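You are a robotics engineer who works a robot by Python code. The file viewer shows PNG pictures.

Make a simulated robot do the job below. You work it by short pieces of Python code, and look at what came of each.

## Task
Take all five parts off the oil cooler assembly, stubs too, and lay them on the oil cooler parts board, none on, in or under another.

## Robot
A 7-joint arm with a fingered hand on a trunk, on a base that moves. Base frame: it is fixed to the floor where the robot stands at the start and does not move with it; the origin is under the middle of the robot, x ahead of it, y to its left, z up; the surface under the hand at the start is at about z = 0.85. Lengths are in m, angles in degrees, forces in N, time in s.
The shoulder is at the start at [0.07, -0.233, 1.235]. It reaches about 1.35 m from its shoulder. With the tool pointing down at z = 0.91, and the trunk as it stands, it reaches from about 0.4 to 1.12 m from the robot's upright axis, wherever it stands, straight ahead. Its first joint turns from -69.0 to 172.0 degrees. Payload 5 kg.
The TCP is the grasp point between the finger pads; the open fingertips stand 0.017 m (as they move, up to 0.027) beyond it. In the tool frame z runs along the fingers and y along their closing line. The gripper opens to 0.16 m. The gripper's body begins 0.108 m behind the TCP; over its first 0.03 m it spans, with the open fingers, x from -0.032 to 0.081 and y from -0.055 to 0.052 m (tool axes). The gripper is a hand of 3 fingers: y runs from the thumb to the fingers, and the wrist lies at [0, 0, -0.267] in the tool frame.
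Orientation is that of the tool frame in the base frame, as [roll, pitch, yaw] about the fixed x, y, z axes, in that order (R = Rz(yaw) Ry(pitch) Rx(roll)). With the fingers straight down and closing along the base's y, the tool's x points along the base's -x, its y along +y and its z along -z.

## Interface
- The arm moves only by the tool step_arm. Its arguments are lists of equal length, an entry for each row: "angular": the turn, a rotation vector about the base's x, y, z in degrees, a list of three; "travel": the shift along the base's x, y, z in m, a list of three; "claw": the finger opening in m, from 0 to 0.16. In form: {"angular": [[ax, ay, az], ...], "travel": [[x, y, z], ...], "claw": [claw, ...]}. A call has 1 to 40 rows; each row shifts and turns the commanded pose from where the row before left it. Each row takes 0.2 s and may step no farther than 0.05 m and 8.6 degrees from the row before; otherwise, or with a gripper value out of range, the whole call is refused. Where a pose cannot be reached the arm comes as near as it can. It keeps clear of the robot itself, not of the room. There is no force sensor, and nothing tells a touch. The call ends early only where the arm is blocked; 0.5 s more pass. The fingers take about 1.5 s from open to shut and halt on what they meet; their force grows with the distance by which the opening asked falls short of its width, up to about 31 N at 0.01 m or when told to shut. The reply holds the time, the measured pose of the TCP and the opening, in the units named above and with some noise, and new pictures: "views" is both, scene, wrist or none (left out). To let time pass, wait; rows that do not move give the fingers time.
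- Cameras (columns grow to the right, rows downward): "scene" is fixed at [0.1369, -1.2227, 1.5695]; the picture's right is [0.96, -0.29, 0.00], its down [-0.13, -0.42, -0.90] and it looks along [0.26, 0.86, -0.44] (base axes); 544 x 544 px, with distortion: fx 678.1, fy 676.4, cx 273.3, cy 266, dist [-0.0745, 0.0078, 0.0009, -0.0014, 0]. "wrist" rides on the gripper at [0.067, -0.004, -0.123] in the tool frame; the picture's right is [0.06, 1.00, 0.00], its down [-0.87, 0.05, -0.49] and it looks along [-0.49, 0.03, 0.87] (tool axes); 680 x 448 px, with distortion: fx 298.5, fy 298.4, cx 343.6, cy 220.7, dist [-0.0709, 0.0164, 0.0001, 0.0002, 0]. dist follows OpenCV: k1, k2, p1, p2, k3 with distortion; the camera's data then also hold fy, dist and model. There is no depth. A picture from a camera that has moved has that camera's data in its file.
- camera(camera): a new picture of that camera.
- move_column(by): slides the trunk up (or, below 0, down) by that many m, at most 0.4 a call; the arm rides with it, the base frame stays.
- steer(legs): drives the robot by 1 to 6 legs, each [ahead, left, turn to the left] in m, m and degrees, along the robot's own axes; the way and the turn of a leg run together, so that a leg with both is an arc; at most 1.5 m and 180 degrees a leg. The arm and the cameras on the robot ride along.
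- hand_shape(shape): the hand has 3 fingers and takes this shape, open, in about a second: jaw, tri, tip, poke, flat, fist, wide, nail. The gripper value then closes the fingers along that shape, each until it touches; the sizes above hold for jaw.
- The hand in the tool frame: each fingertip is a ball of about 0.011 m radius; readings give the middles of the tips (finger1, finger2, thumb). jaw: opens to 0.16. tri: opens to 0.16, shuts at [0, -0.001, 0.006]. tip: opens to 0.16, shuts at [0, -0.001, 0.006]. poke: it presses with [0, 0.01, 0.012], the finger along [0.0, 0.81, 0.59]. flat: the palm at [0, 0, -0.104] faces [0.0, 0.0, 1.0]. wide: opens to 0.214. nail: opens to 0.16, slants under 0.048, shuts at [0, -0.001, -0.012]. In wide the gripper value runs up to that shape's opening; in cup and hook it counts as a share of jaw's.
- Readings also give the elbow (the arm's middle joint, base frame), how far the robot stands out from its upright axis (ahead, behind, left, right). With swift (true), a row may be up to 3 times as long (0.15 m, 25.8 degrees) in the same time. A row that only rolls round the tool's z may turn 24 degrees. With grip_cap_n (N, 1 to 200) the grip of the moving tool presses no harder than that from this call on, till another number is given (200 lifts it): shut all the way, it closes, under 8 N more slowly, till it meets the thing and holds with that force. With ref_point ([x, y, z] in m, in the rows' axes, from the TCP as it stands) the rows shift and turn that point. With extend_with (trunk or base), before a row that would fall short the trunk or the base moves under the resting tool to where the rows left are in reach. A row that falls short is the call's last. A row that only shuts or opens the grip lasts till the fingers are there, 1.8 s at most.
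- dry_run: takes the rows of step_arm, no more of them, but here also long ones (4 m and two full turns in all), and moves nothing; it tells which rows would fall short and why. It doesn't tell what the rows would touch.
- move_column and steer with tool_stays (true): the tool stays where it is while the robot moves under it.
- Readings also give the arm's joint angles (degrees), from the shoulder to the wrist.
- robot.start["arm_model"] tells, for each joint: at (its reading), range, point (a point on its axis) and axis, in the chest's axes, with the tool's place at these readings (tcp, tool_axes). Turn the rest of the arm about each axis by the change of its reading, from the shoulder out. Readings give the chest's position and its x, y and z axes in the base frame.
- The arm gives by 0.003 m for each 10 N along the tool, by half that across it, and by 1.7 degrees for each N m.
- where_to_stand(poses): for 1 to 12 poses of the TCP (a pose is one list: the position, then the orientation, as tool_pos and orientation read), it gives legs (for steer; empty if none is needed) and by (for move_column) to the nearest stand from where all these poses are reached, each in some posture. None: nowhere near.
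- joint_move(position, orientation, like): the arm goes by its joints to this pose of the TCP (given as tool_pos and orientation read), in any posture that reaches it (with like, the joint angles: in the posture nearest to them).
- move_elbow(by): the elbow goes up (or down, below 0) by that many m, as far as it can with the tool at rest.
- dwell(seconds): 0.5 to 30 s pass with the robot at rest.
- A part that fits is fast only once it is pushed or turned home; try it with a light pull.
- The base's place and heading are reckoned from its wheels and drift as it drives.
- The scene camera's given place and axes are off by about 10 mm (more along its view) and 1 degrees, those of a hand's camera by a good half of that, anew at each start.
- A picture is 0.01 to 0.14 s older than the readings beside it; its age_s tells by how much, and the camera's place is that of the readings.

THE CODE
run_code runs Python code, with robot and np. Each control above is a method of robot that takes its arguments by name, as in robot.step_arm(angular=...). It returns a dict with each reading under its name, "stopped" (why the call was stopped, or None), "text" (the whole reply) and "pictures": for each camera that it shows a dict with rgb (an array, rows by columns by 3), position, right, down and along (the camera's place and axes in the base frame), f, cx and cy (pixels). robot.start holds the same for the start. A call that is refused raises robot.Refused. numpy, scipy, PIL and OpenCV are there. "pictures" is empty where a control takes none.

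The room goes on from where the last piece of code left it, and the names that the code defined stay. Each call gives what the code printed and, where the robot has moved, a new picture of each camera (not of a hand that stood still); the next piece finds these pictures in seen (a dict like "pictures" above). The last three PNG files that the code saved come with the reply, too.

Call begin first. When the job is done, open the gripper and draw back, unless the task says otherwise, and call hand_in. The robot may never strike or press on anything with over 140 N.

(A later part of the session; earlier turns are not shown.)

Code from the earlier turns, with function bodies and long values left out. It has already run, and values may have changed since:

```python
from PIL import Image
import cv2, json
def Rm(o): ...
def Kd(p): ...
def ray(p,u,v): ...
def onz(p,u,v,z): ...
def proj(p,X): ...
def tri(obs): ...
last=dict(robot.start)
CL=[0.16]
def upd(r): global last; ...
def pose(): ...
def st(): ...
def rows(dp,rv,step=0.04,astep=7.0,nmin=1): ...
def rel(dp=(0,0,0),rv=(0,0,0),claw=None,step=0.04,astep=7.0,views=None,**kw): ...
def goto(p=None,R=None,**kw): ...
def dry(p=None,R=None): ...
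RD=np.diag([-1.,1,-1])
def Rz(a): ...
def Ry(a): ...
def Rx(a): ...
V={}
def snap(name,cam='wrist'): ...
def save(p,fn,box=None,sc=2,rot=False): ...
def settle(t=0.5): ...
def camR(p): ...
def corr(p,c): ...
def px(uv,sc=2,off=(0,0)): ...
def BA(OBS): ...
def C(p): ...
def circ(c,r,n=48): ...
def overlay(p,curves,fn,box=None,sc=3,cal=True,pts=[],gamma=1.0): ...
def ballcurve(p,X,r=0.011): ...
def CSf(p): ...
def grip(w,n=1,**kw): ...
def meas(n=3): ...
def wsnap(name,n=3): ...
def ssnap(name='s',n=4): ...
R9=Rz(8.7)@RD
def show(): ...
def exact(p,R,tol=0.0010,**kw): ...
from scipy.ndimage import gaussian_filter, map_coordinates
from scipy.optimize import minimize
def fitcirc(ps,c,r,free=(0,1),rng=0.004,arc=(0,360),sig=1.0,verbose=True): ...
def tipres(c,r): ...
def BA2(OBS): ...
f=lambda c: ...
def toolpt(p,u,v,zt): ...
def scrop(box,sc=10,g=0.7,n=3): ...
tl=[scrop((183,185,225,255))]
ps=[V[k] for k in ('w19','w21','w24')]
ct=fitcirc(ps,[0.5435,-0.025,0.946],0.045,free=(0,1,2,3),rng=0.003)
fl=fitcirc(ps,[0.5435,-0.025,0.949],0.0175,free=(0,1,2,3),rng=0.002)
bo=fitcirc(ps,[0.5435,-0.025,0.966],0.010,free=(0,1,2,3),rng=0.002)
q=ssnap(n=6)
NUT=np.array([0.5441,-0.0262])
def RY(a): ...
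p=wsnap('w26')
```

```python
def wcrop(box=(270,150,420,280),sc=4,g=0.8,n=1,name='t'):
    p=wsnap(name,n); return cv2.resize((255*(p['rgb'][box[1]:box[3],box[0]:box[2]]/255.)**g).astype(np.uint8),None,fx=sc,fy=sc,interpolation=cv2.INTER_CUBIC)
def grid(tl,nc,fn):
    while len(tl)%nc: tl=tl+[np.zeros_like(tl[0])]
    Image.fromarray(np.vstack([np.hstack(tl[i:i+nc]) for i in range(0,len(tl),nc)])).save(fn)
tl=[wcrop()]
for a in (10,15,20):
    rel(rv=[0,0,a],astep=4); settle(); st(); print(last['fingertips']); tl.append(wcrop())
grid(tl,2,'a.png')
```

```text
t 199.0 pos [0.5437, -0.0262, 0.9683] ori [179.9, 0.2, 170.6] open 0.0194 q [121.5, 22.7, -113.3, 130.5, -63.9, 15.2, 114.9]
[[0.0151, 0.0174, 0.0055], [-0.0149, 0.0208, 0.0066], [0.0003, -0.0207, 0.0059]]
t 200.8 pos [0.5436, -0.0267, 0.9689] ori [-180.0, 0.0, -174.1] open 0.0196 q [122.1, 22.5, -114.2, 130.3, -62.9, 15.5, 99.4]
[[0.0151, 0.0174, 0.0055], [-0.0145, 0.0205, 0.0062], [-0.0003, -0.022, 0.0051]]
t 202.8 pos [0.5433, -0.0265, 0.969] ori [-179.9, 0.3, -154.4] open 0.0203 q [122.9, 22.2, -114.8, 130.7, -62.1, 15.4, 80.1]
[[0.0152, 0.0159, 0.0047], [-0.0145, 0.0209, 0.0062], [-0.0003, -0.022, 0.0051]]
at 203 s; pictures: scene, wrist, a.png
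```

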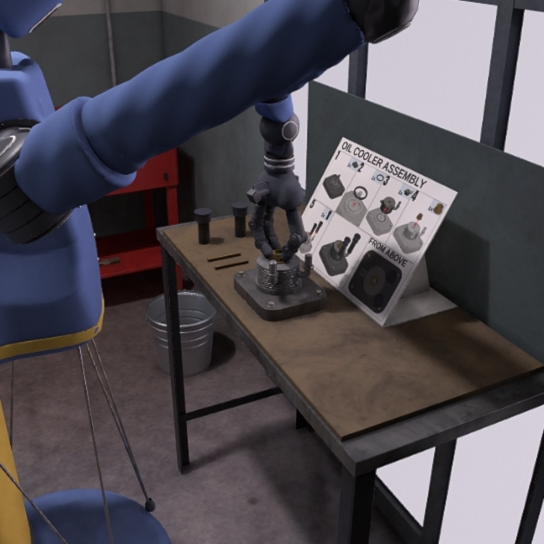

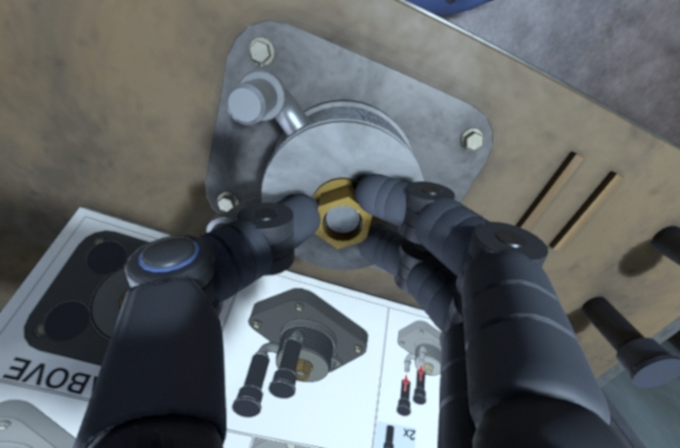

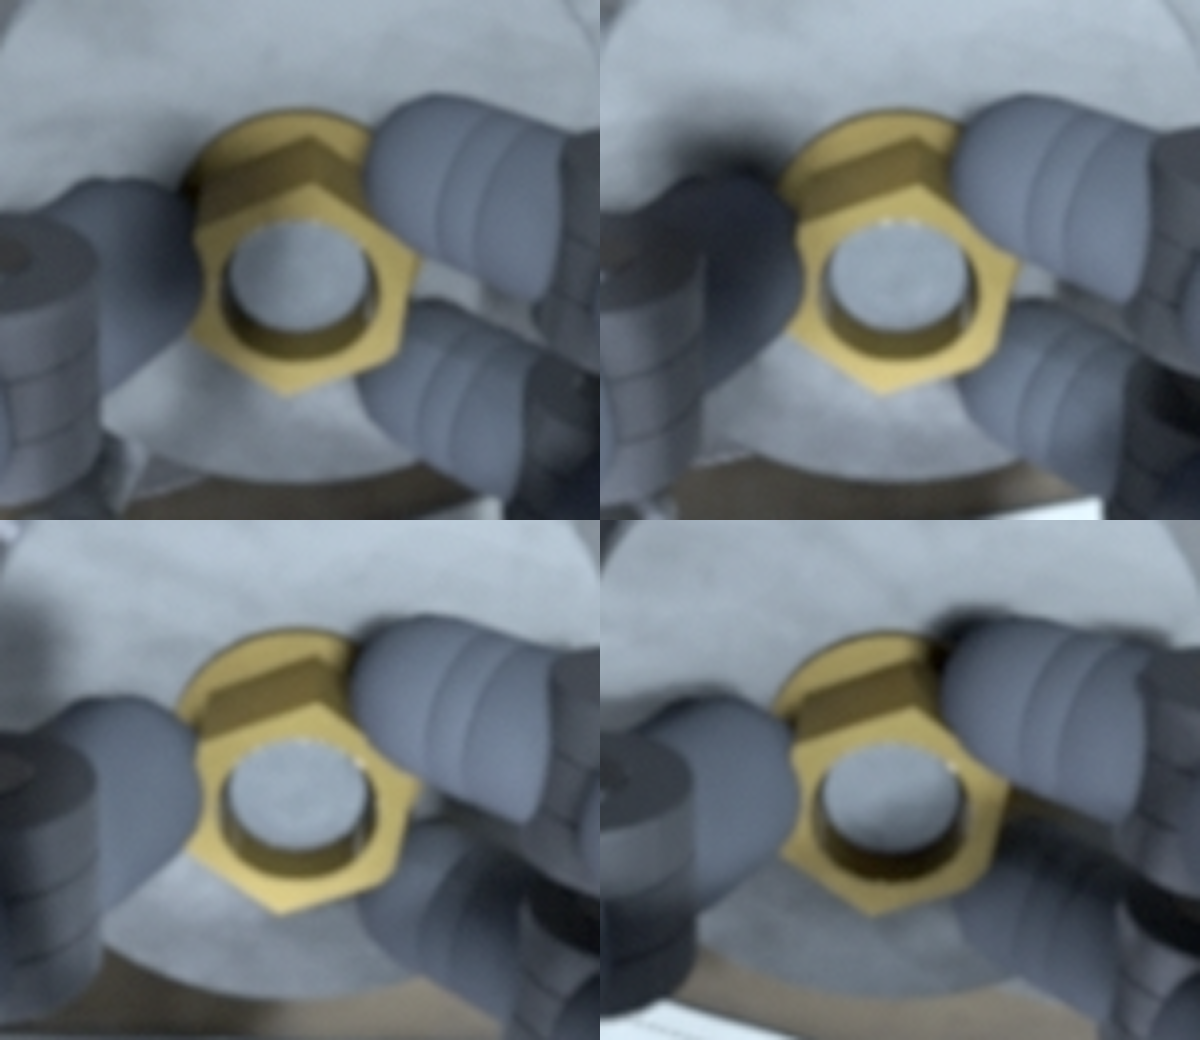

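```python
tl=[]
for a in (40,40,40):
    rel([0,0,0.0003],rv=[0,0,a],astep=5); settle(); st(); print(last['fingertips']); tl.append(wcrop())
    ft=np.array(last['fingertips'])
    if min(ft[0,1],ft[1,1])<0.011: break
tl.append(cv2.resize(scrop((250,230,310,282),n=4),(600,520)))
grid(tl,2,'a.png')
```

```text
t 205.3 pos [0.5451, -0.0264, 0.9686] ori [-179.8, 0.6, -114.4] open 0.0202 q [123.9, 21.9, -116.1, 130.8, -60.5, 15.3, 40.1]
[[0.0148, 0.0162, 0.0053], [-0.0145, 0.0209, 0.0062], [-0.0003, -0.022, 0.0051]]
t 207.7 pos [0.5462, -0.0244, 0.9698] ori [-179.9, 0.0, -74.2] open 0.02 q [125.5, 21.0, -118.2, 130.5, -58.5, 15.9, 0.1]
[[0.0146, 0.017, 0.0047], [-0.0145, 0.0209, 0.0062], [-0.0001, -0.0226, 0.004]]
t 210.1 pos [0.5454, -0.0241, 0.9697] ori [-179.9, 0.3, -34.2] open 0.02 q [126.7, 20.6, -119.5, 130.5, -56.7, 16.6, -40.0]
[[0.0146, 0.017, 0.0047], [-0.0153, 0.0185, 0.0059], [-0.0001, -0.0226, 0.004]]
at 210 s; pictures: scene, wrist, a.png
```

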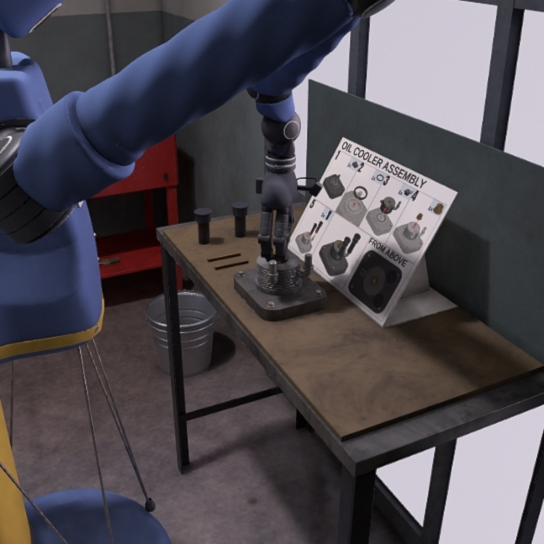

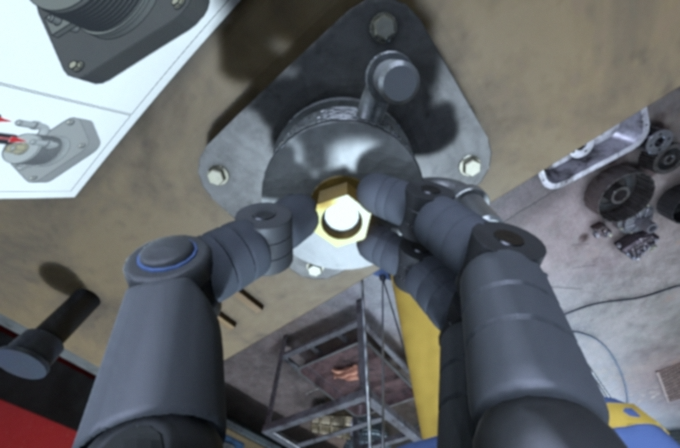

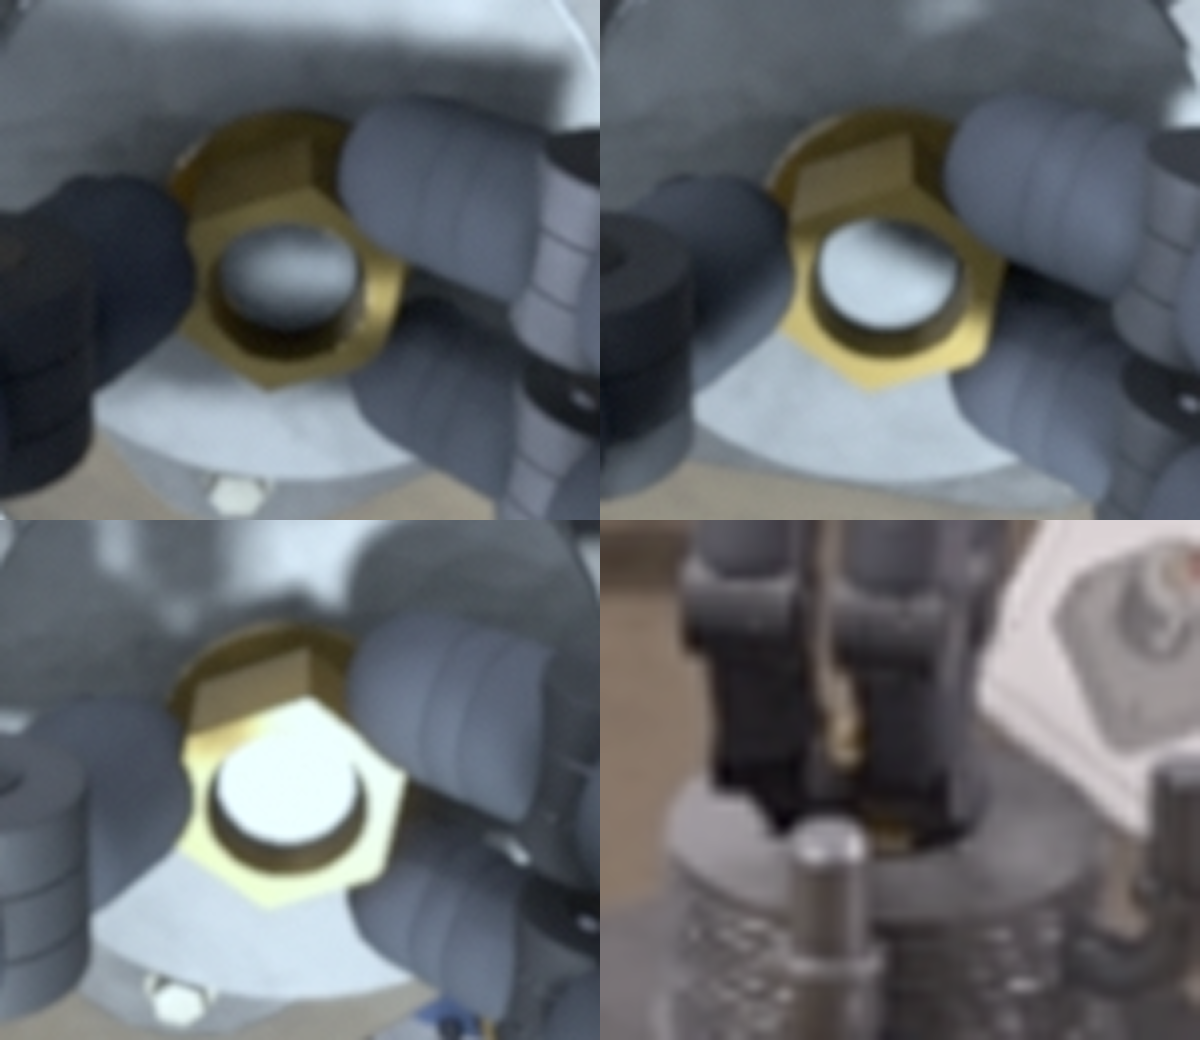

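```python
tl=[]
for a in (40,40,35):
    rel([0,0,0.0003],rv=[0,0,a],astep=5); settle(); st(); print(last['fingertips']); tl.append(wcrop())
    ft=np.array(last['fingertips'])
    if min(ft[0,1],ft[1,1])<0.011: break
tl.append(cv2.resize(scrop((250,230,310,282),n=4),(600,520)))
rel([0,0,0.003],step=0.0015); settle(); st(); print(last['fingertips']); tl.append(wcrop())
tl.append(cv2.resize(scrop((250,230,310,282),n=4),(600,520)))
grid(tl,2,'a.png')
```

```text
t 212.5 pos [0.5463, -0.0237, 0.9697] ori [-179.5, -0.2, 5.9] open 0.02 q [127.9, 20.0, -121.2, 130.7, -54.6, 16.4, -79.8]
[[0.0146, 0.017, 0.0047], [-0.0151, 0.0195, 0.0066], [0.0003, -0.0223, 0.0052]]
t 215.1 pos [0.5442, -0.0232, 0.9691] ori [-179.5, -0.1, 45.9] open 0.0198 q [129.7, 18.9, -123.3, 130.6, -52.2, 17.2, -119.4]
[[0.0155, 0.018, 0.0043], [-0.0155, 0.02, 0.0067], [-0.0002, -0.0222, 0.0037]]
t 217.5 pos [0.5437, -0.024, 0.9693] ori [179.9, 0.3, 80.9] open 0.0195 q [131.2, 17.6, -124.7, 130.7, -50.7, 17.6, -154.0]
[[0.0155, 0.0185, 0.0049], [-0.0155, 0.02, 0.0067], [0.0004, -0.0218, 0.0041]]
t 218.8 pos [0.5436, -0.0242, 0.9697] ori [179.9, 0.3, 80.9] open 0.0194 q [131.2, 17.8, -124.7, 130.8, -50.7, 17.5, -154.1]
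[[0.0149, 0.0187, 0.0061], [-0.0155, 0.02, 0.0067], [0.0004, -0.0218, 0.0041]]
at 219 s; pictures: scene, wrist, a.png
```

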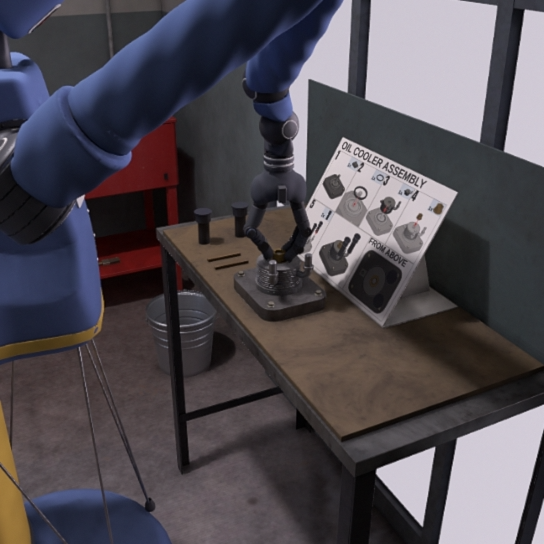

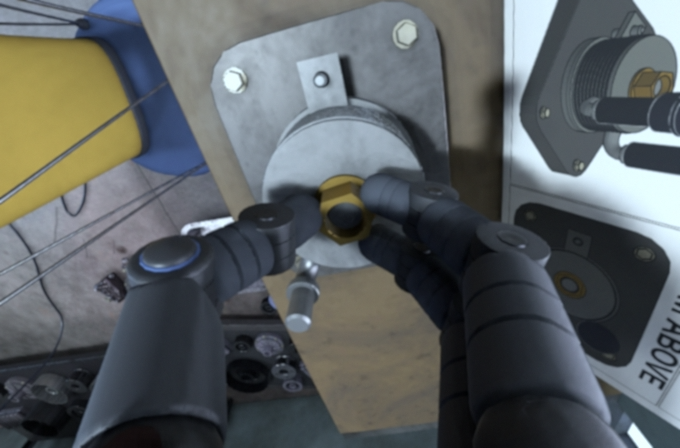

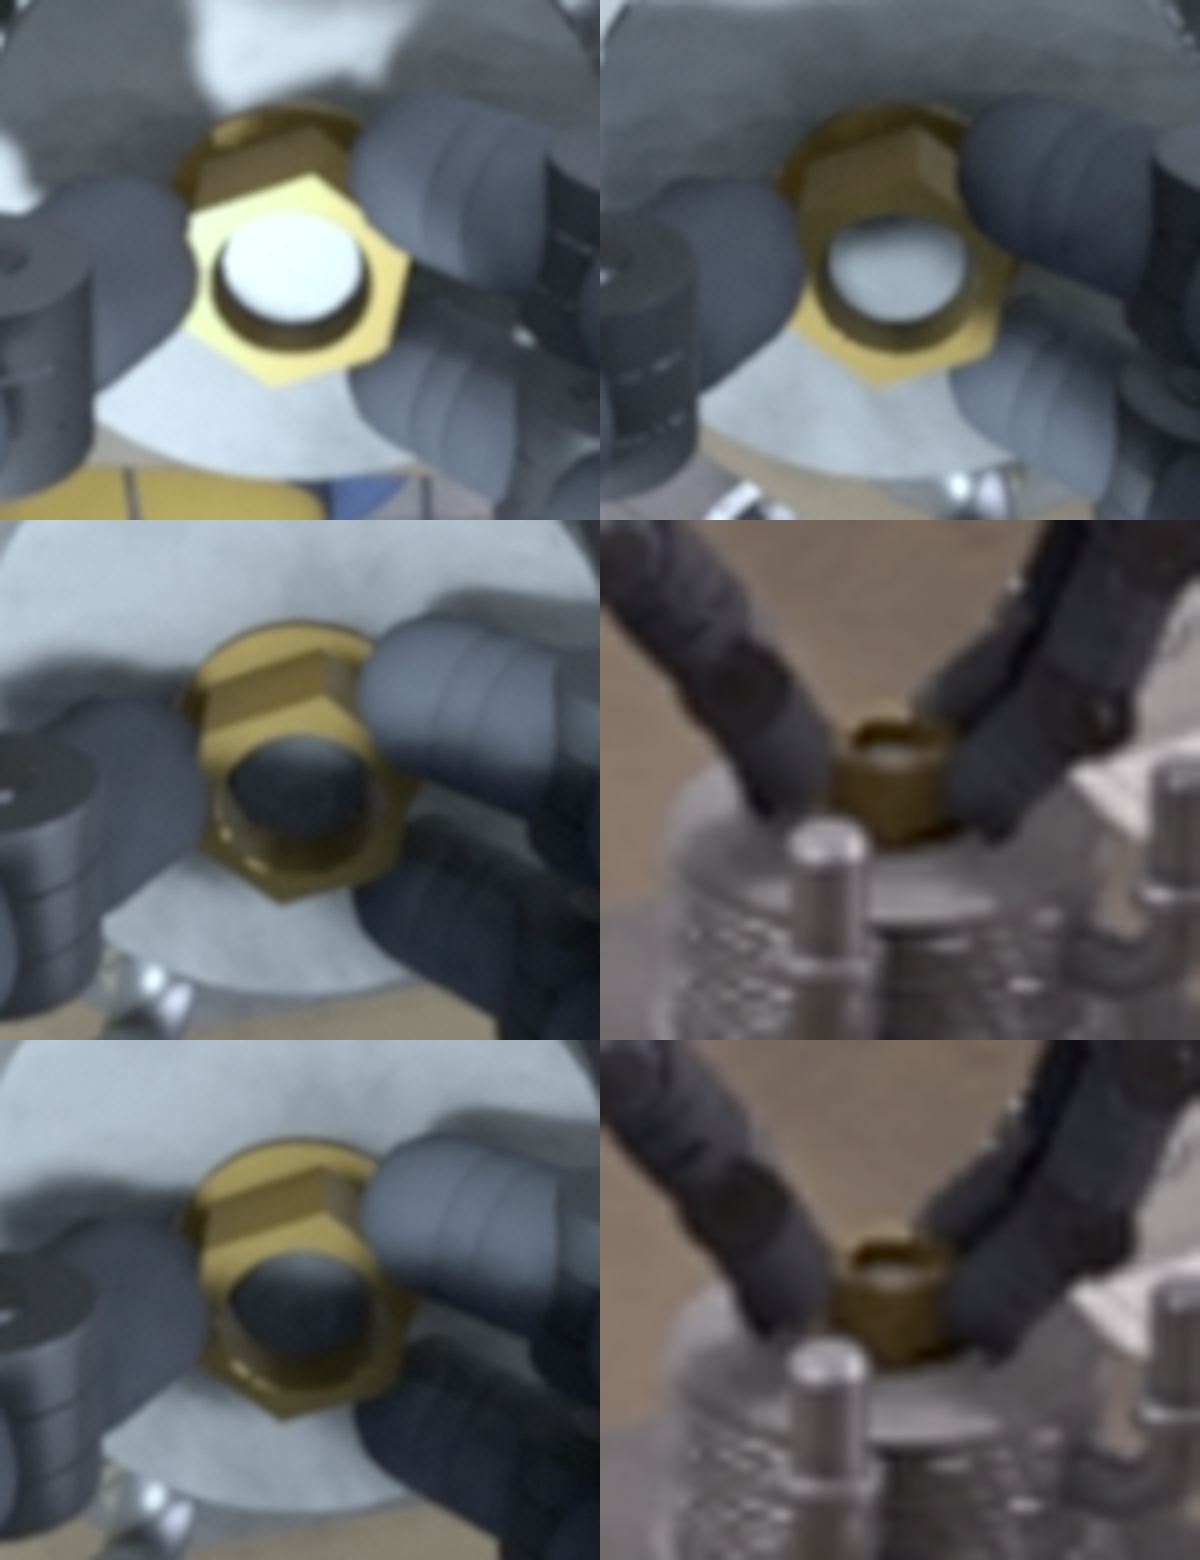

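```python
def hexpts(x,n=8):
    a=np.radians(x[3]+60*np.arange(7)); Vv=np.stack([x[0]+0.0157*np.cos(a),x[1]+0.0157*np.sin(a),x[2]+0*a],1)
    t=(np.arange(n)+0.5)/n
    Pp=np.concatenate([Vv[i]+np.outer(t,Vv[i+1]-Vv[i]) for i in range(6)]); T=np.concatenate([np.tile(Vv[i+1]-Vv[i],(n,1)) for i in range(6)])
    b=np.linspace(0,2*np.pi,24,endpoint=False)
    Pp=np.r_[Pp,x[:3]+0.0104*np.stack([np.cos(b),np.sin(b),0*b],1)]; T=np.r_[T,0.01*np.stack([-np.sin(b),np.cos(b),0*b],1)]
    return Pp,T,Vv
def fithex(p,x0,free=(0,1,3),rng=(0.003,0.003,0.002,30)):
    q=C(p); im=np.log(p['rgb'].astype(float)+15); im=np.dstack([im.mean(2),2*(im[...,0]-im[...,2])])
    g=[(gaussian_filter(im[...,k],1,order=(0,1)),gaussian_filter(im[...,k],1,order=(1,0))) for k in range(2)]
    S=np.array([0.001,0.001,0.001,3.0]); fr=list(free)
    def sc(d):
        x=np.array(x0,float); x[fr]+=d*S[fr]; Pp,T,_=hexpts(x)
        uv=proj(q,Pp); t=proj(q,Pp+0.01*T)-uv; t/=np.linalg.norm(t,axis=1)[:,None]
        m=sum((map_coordinates(gx,[uv[:,1],uv[:,0]],order=1)*t[:,1]-map_coordinates(gy,[uv[:,1],uv[:,0]],order=1)*t[:,0])**2 for gx,gy in g)
        return -np.mean(m**0.25)
    rs=np.random.RandomState(0); R_=(np.array(rng)/S)[fr]
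    cand=sorted(rs.uniform(-1,1,(500,len(fr)))*R_,key=sc)[:4]
    best=min([minimize(sc,d,method='Nelder-Mead',options=dict(xatol=0.02,fatol=1e-5,initial_simplex=np.vstack([d,d+0.5*np.eye(len(d))]))) for d in cand],key=lambda o:o.fun)
    x=np.array(x0,float); x[fr]+=best.x*S[fr]; print('hex',x,round(-best.fun,3)); return x
fithex(V['w24'],[*NUT,0.967,100]); fithex(V['w25'],[*NUT,0.967,100]);fithex(V['w25'],[*NUT,0.967,100],free=(0,1,2,3))
def roll(a,dz=0,astep=15):
    n=int(np.ceil(abs(a)/astep))
    if astep>8.5:
        # rows that only roll round the tool's z
        z=pose()[1][:,2]; rv=list(map(float,-z*a/n))
        return upd(robot.step_arm(angular=[[0,0,a/n]]*n,travel=[[0,0,0]]*n,claw=[float(CL[0])]*n))
    return rel([0,0,dz],[0,0,a],astep=astep)
rel([0,0,-0.003]); grip(0.044); rel([0,0,0.012],step=0.006)
rel(rv=[0,0,-300],astep=8); settle(); st()
p=wsnap('w27'); hx=fithex(p,[*NUT,0.968,100+275-300])
overlay(p,[hexpts(hx)[2]],'a.png',box=(230,130,460,300),sc=5)
```

```text
hex [ 0.5444 -0.0261  0.967  98.2756] 0.491
hex [ 0.5434 -0.0253  0.967  98.2478] 0.483
hex [ 0.5439 -0.0254  0.9662 98.184 ] 0.484
t 229.7 pos [0.5446, -0.0249, 0.9816] ori [-179.9, -0.2, 141.1] open 0.0436 q [122.0, 23.1, -111.9, 130.2, -64.9, 17.1, 144.1]
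hex [ 0.543  -0.0249  0.968  74.3055] 0.46
at 230 s; pictures: scene, wrist, a.png
```

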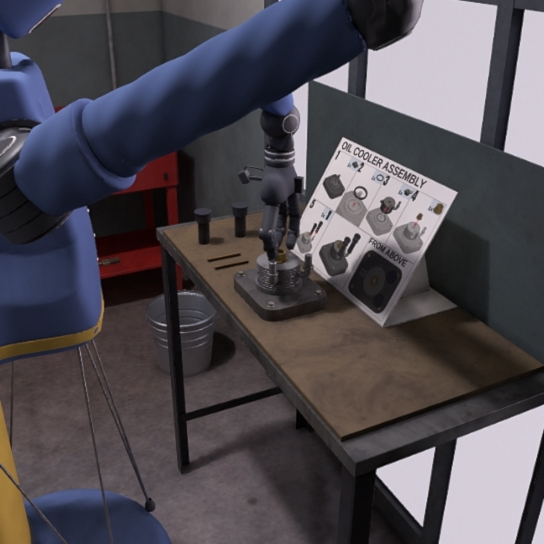

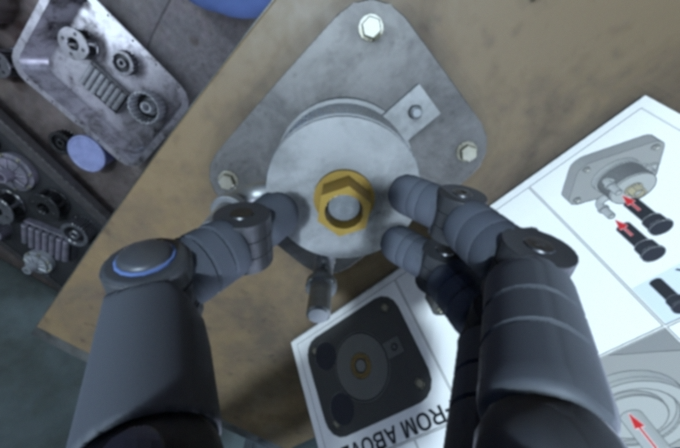

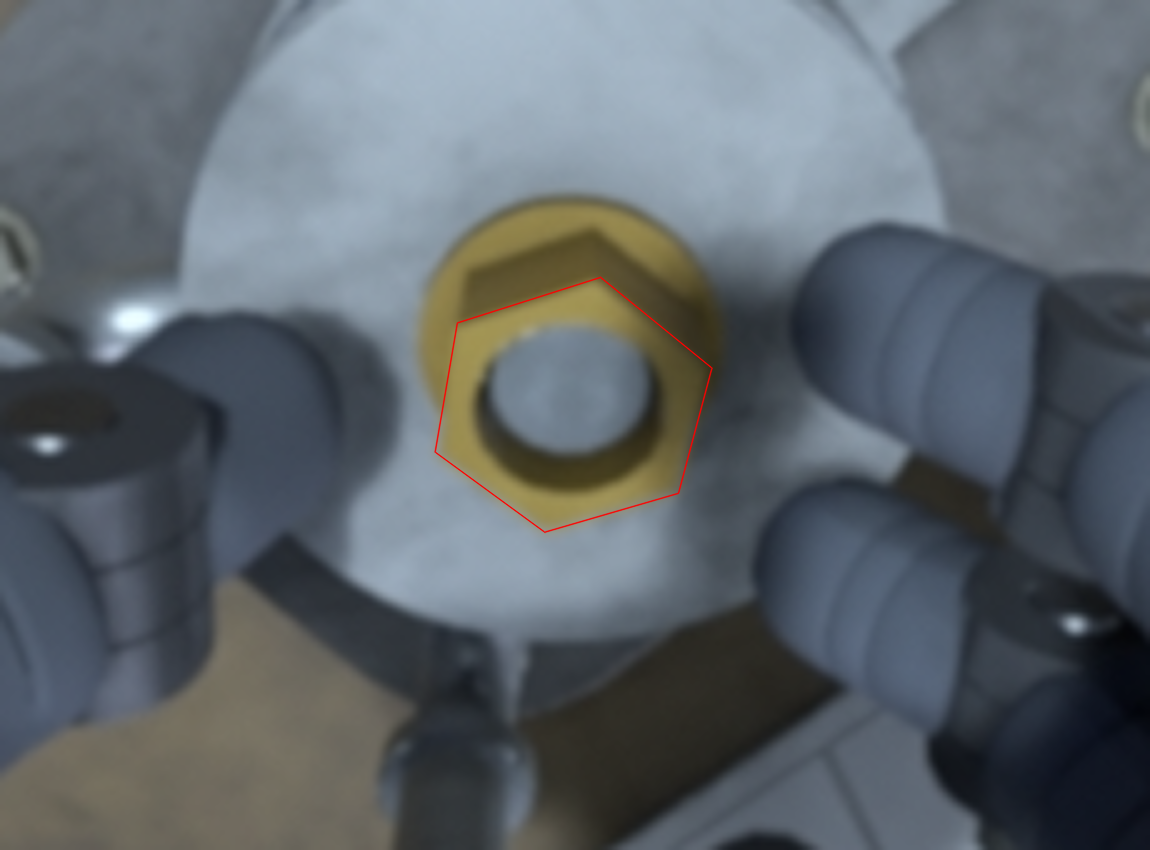

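```python
NUT=np.array([0.5440,-0.0253])
def stroke(yaw,z,turn=310,pre=0.0015):
    exact([*NUT,z],RY(yaw),step=0.005,tol=0.001)
    grip(0.03); grip(0.017); settle(); st(); print(last['fingertips'])
    z0=last['tool_pos'][2]; tl=[wcrop()]; tot=0; done=0
    rel([0,0,pre]); tot+=pre
    while done<turn-1:
        a=min(62,turn-done); done+=a
        rel([0,0,0.0004],rv=[0,0,a],astep=6); tot+=0.0004; settle()
        print(done,'cmd',round(tot,4),'rise',round(last['tool_pos'][2]-z0,4),last['tool_pos'],last['opening'],last['fingertips'],last['joint angles'][6]); tl.append(wcrop())
        ft=np.array(last['fingertips'])
        if min(ft[0,1],ft[1,1])<0.011 or last['stopped']: break
    rel([0,0,0.003],step=0.0015); tot+=0.003; settle(); print('pull: cmd',round(tot,4),'rise',round(last['tool_pos'][2]-z0,4),last['fingertips'])
    tl.append(wcrop()); tl.append(cv2.resize(scrop((250,230,310,282),n=4),(600,520)))
    grid([cv2.resize(t,(450,390)) for t in tl],3,'a.png')
    return tot
tot=stroke(-45.7,0.968)
```

```text
t 231.2 pos [0.5436, -0.0262, 0.9681] ori [-180.0, 0.0, 134.3] open 0.0447 q [120.5, 23.1, -112.1, 130.4, -65.1, 15.2, 150.9]
t 234.6 pos [0.5423, -0.026, 0.9671] ori [-179.9, 0.0, 134.3] open 0.0209 q [120.5, 23.1, -112.2, 130.4, -65.1, 15.2, 150.9]
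[[0.0147, 0.0205, 0.0055], [-0.0153, 0.0196, 0.0063], [0.0, -0.0209, 0.004]]
62 cmd 0.0019 rise 0.0009 [0.5449, -0.0253, 0.968] 0.019 [[0.0152, 0.0192, 0.0065], [-0.0153, 0.0196, 0.0063], [-0.0004, -0.0216, 0.0055]] 89.2
124 cmd 0.0023 rise 0.0023 [0.543, -0.0267, 0.9694] 0.0191 [[0.015, 0.0158, 0.0055], [-0.0153, 0.0196, 0.0063], [0.0002, -0.022, 0.0045]] 27.5
186 cmd 0.0027 rise 0.0028 [0.5464, -0.0246, 0.9699] 0.0192 [[0.0153, 0.0167, 0.0054], [-0.0153, 0.0196, 0.0063], [0.0002, -0.022, 0.0045]] -34.6
248 cmd 0.0031 rise 0.0036 [0.5457, -0.0246, 0.9707] 0.02 [[0.0153, 0.0167, 0.0054], [-0.0153, 0.0196, 0.0063], [-0.0003, -0.0216, 0.0052]] -95.9
310 cmd 0.0035 rise 0.004 [0.542, -0.025, 0.9711] 0.0199 [[0.0147, 0.0172, 0.0045], [-0.0148, 0.0209, 0.0073], [-0.0001, -0.0208, 0.0034]] -157.6
pull: cmd 0.0065 rise 0.0039 [[0.0147, 0.0172, 0.0045], [-0.0148, 0.0209, 0.0073], [-0.0001, -0.0208, 0.0034]]
at 252 s; pictures: scene, wrist, a.png
```

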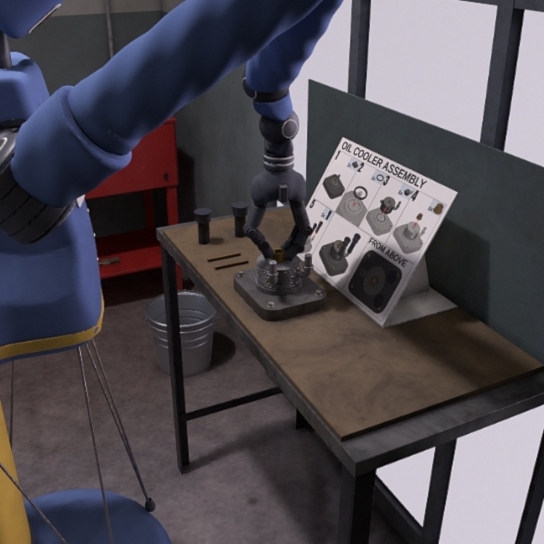

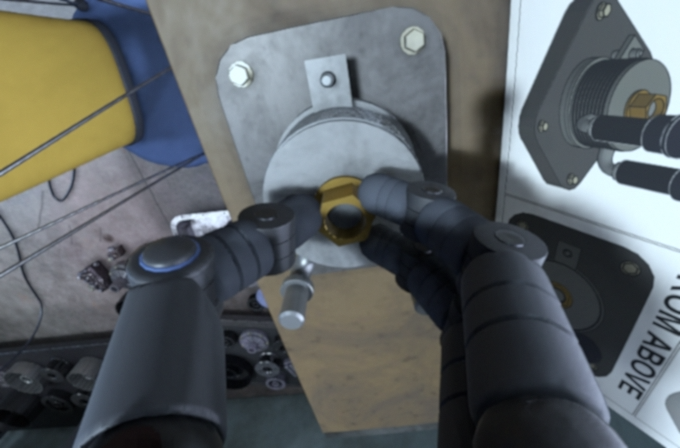

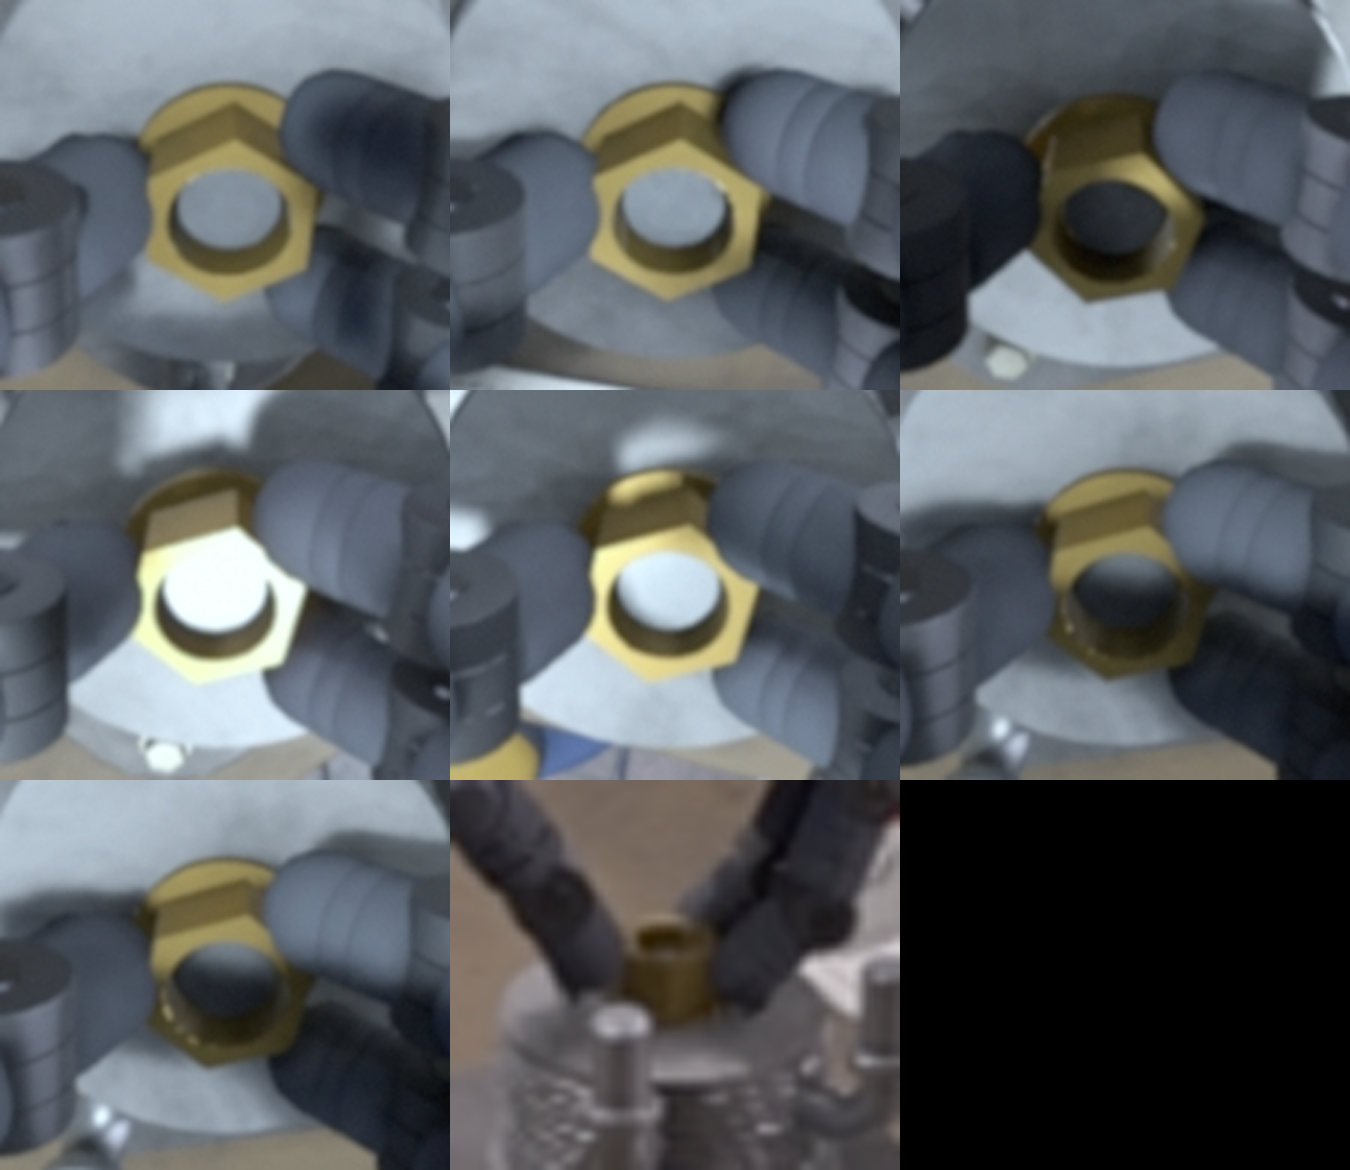

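```python
tl=[wcrop()]
rel([0,0,0.0025],step=0.0015); settle(); st(); print(last['fingertips']); tl.append(wcrop()); tl.append(cv2.resize(scrop((250,230,310,282),n=4),(600,520)))
grid(tl,3,'a.png')
```

```text
t 253.2 pos [0.5421, -0.0245, 0.9724] ori [-179.8, 0.2, 84.7] open 0.0197 q [131.4, 17.9, -124.5, 130.8, -50.8, 17.8, -157.7]
[[0.0146, 0.0175, 0.0068], [-0.0148, 0.0209, 0.0073], [-0.0001, -0.0208, 0.0034]]
at 253 s; pictures: scene, wrist, a.png
```

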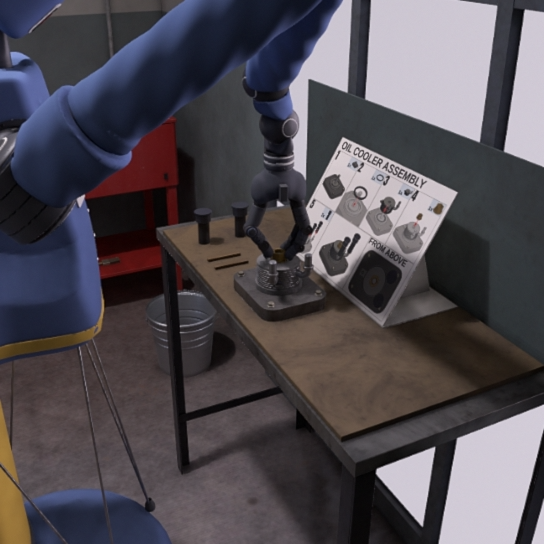

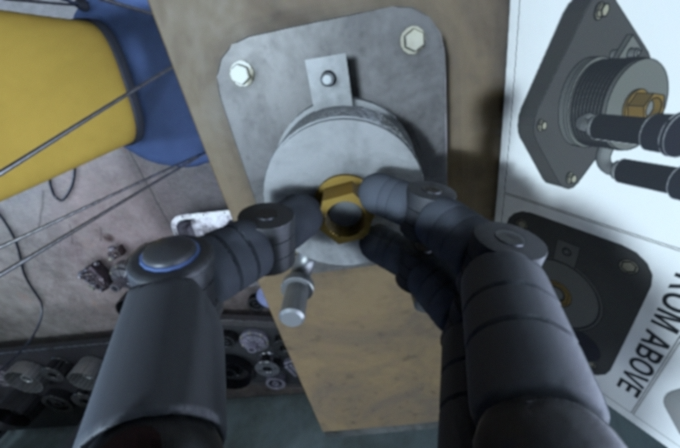

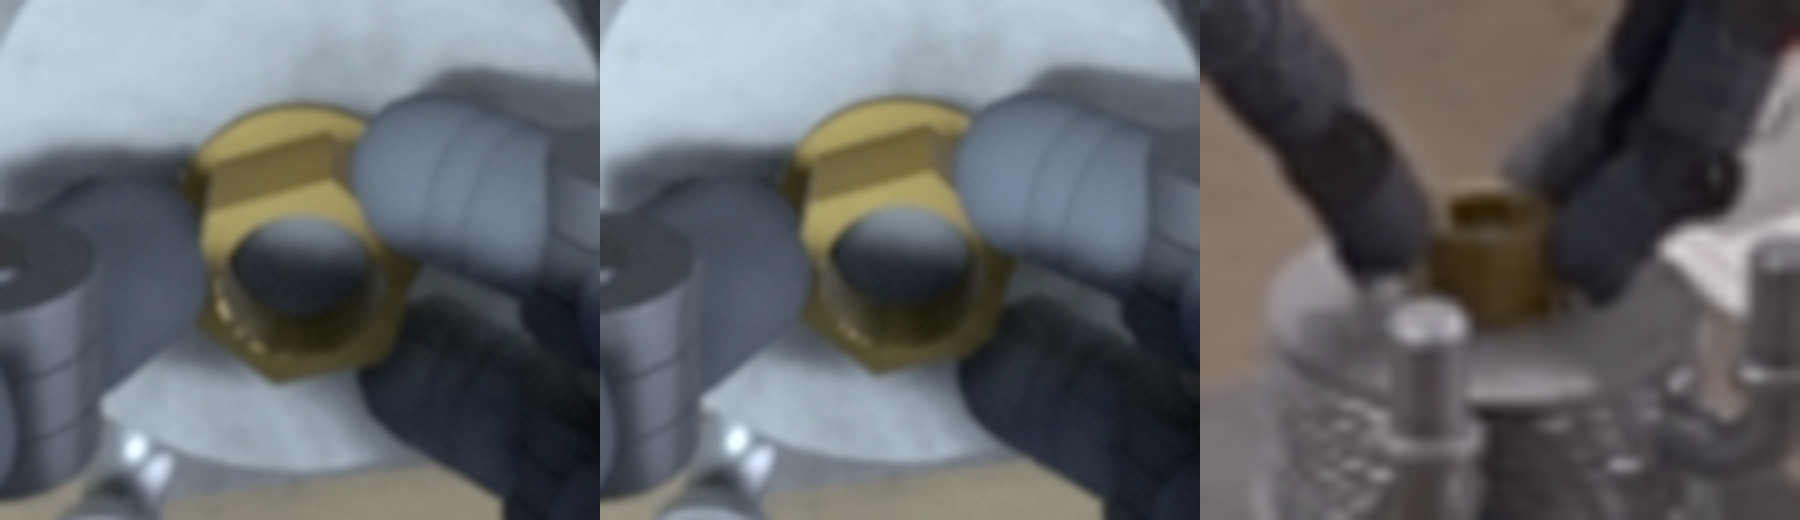

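```python
def yawnow():
    R_=pose()[1]; return np.degrees(np.arctan2(R_[1,1],R_[0,1]))-90
def regrip(name,zn,undo):
    rel([0,0,-undo]); grip(0.044); rel([0,0,0.012],step=0.006)
    rel(rv=[0,0,-(150-last['joint angles'][6])],astep=8); settle(); st()
    return nutlook(name,zn)
def nutlook(name,zn):
    p=wsnap(name)
    hx=fithex(p,[*NUT,zn,100],free=(0,1,3))
    ct=fitcirc(p,[0.5433,-0.0262,0.947],0.0464,free=(0,1),rng=0.002)
    pp=fitcirc(p,[*NUT,0.963],0.0086,free=(0,1),rng=0.001,arc=(yawnow()-70,yawnow()+70))
    h2=fithex(p,[*hx],free=(0,1,2,3),rng=(0.001,0.001,0.002,3))
    overlay(p,[hexpts(hx)[2],circ(pp[:3],pp[3])],'b.png',box=(230,130,460,300),sc=4)
    return hx
hx=regrip('w28',0.970,0.005)
Image.fromarray(scrop((250,230,310,282),sc=14,n=6)).save('c.png')
```

```text
t 264.5 pos [0.5432, -0.0265, 0.9804] ori [179.8, 0.3, 136.6] open 0.0443 q [121.7, 23.3, -111.6, 130.6, -65.3, 16.3, 148.7]
hex [ 0.5428 -0.0256  0.97   75.4935] 0.459
circle [ 0.543  -0.0268  0.947   0.0464] 0.324
circle [ 0.5426 -0.0259  0.963   0.0086] 0.626
hex [ 0.5442 -0.0268  0.9664 76.0605] 0.472
at 264 s; pictures: scene, wrist, b.png, c.png
```

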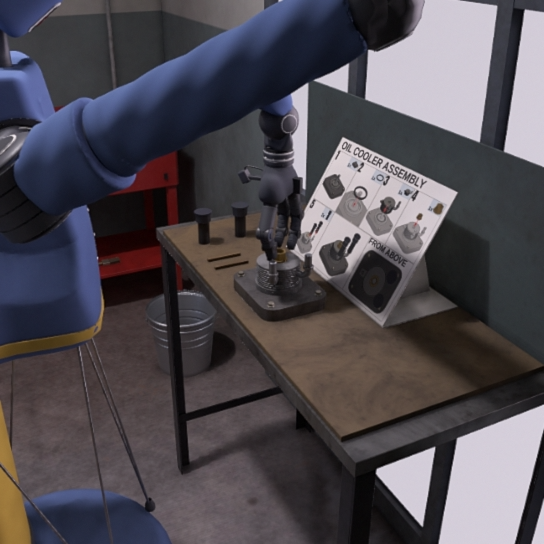

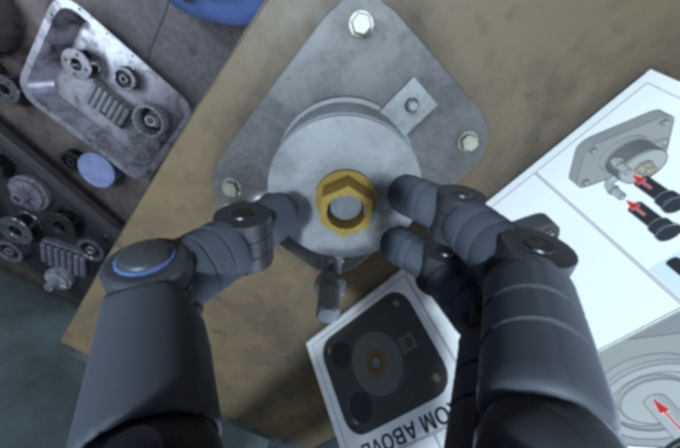

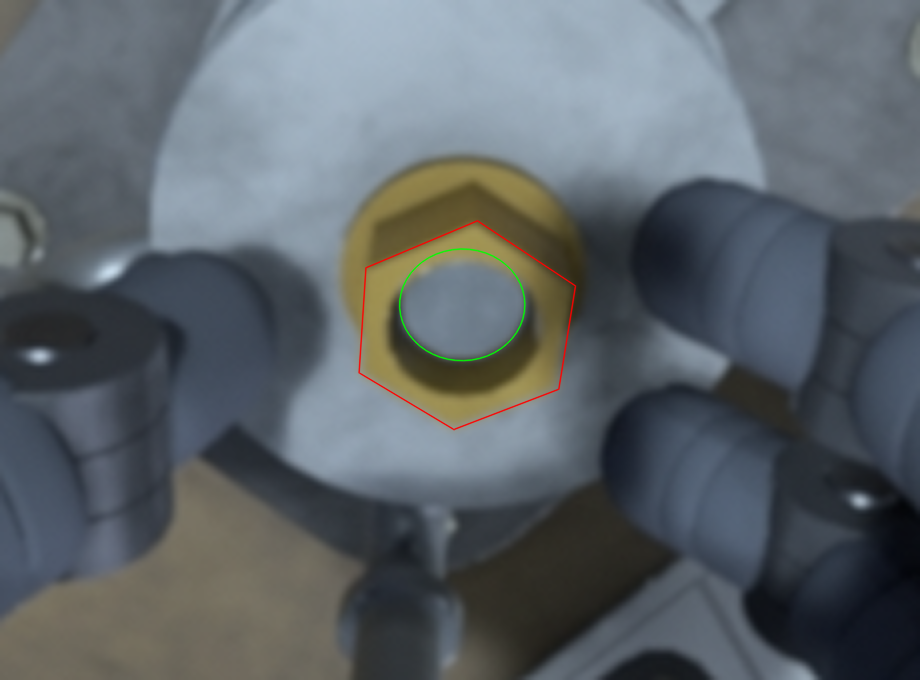

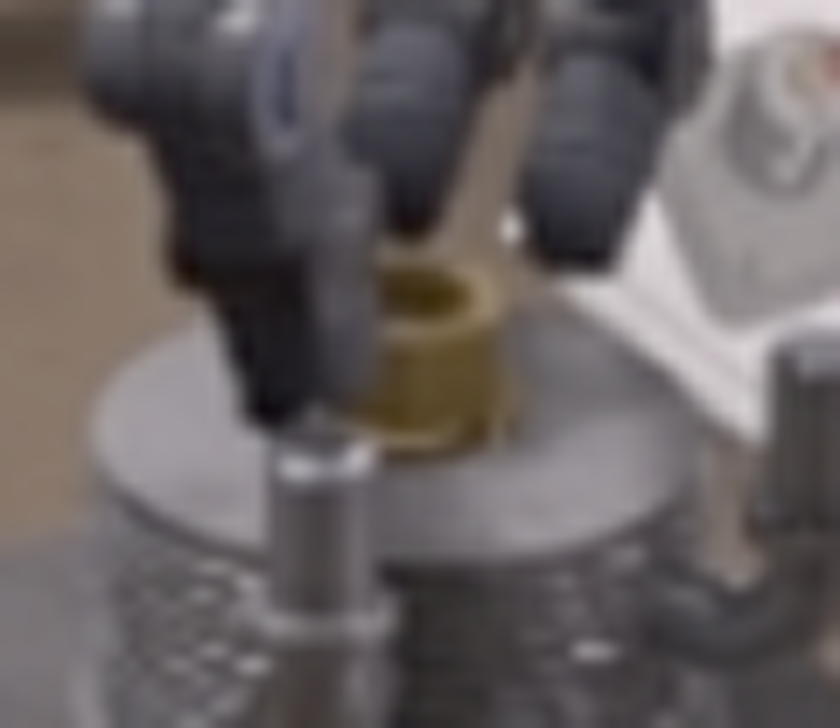

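```python
NUT=np.array([0.5437,-0.0255])
tot=stroke(hx[3]-120,0.969)
```

```text
t 267.0 pos [0.5432, -0.0257, 0.9694] ori [-179.9, 0.1, 135.5] open 0.0443 q [120.5, 22.9, -112.0, 130.4, -65.3, 15.3, 149.8]
t 269.9 pos [0.5434, -0.0257, 0.9691] ori [180.0, 0.0, 135.5] open 0.0219 q [120.5, 22.9, -112.0, 130.4, -65.2, 15.1, 149.8]
[[0.0148, 0.0192, 0.0061], [-0.0153, 0.0206, 0.0062], [-0.0003, -0.0225, 0.0037]]
62 cmd 0.0019 rise 0.0013 [0.5438, -0.0264, 0.9704] 0.0209 [[0.0149, 0.0189, 0.0047], [-0.0153, 0.0206, 0.0062], [-0.0003, -0.0231, 0.0039]] 88.0
124 cmd 0.0023 rise 0.0013 [0.5441, -0.0261, 0.9704] 0.0224 [[0.0156, 0.0179, 0.0051], [-0.0148, 0.0184, 0.0062], [-0.0003, -0.0231, 0.0039]] 26.3
186 cmd 0.0027 rise 0.0011 [0.5455, -0.0257, 0.9702] 0.0224 [[0.0156, 0.0179, 0.0051], [-0.0149, 0.0178, 0.0053], [-0.0004, -0.0229, 0.0039]] -35.2
248 cmd 0.0031 rise 0.0008 [0.5447, -0.0242, 0.9699] 0.0226 [[0.0156, 0.0179, 0.0051], [-0.0149, 0.0178, 0.0053], [-0.0004, -0.0218, 0.0039]] -97.3
310 cmd 0.0035 rise 0.0026 [0.5435, -0.0247, 0.9717] 0.0215 [[0.0145, 0.0187, 0.0052], [-0.0141, 0.019, 0.0053], [0.0008, -0.0209, 0.0045]] -158.8
pull: cmd 0.0065 rise 0.0014 [[0.0154, 0.0189, 0.0063], [-0.0153, 0.0195, 0.0075], [-0.0005, -0.022, 0.0046]]
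at 287 s; pictures: scene, wrist, a.png
```

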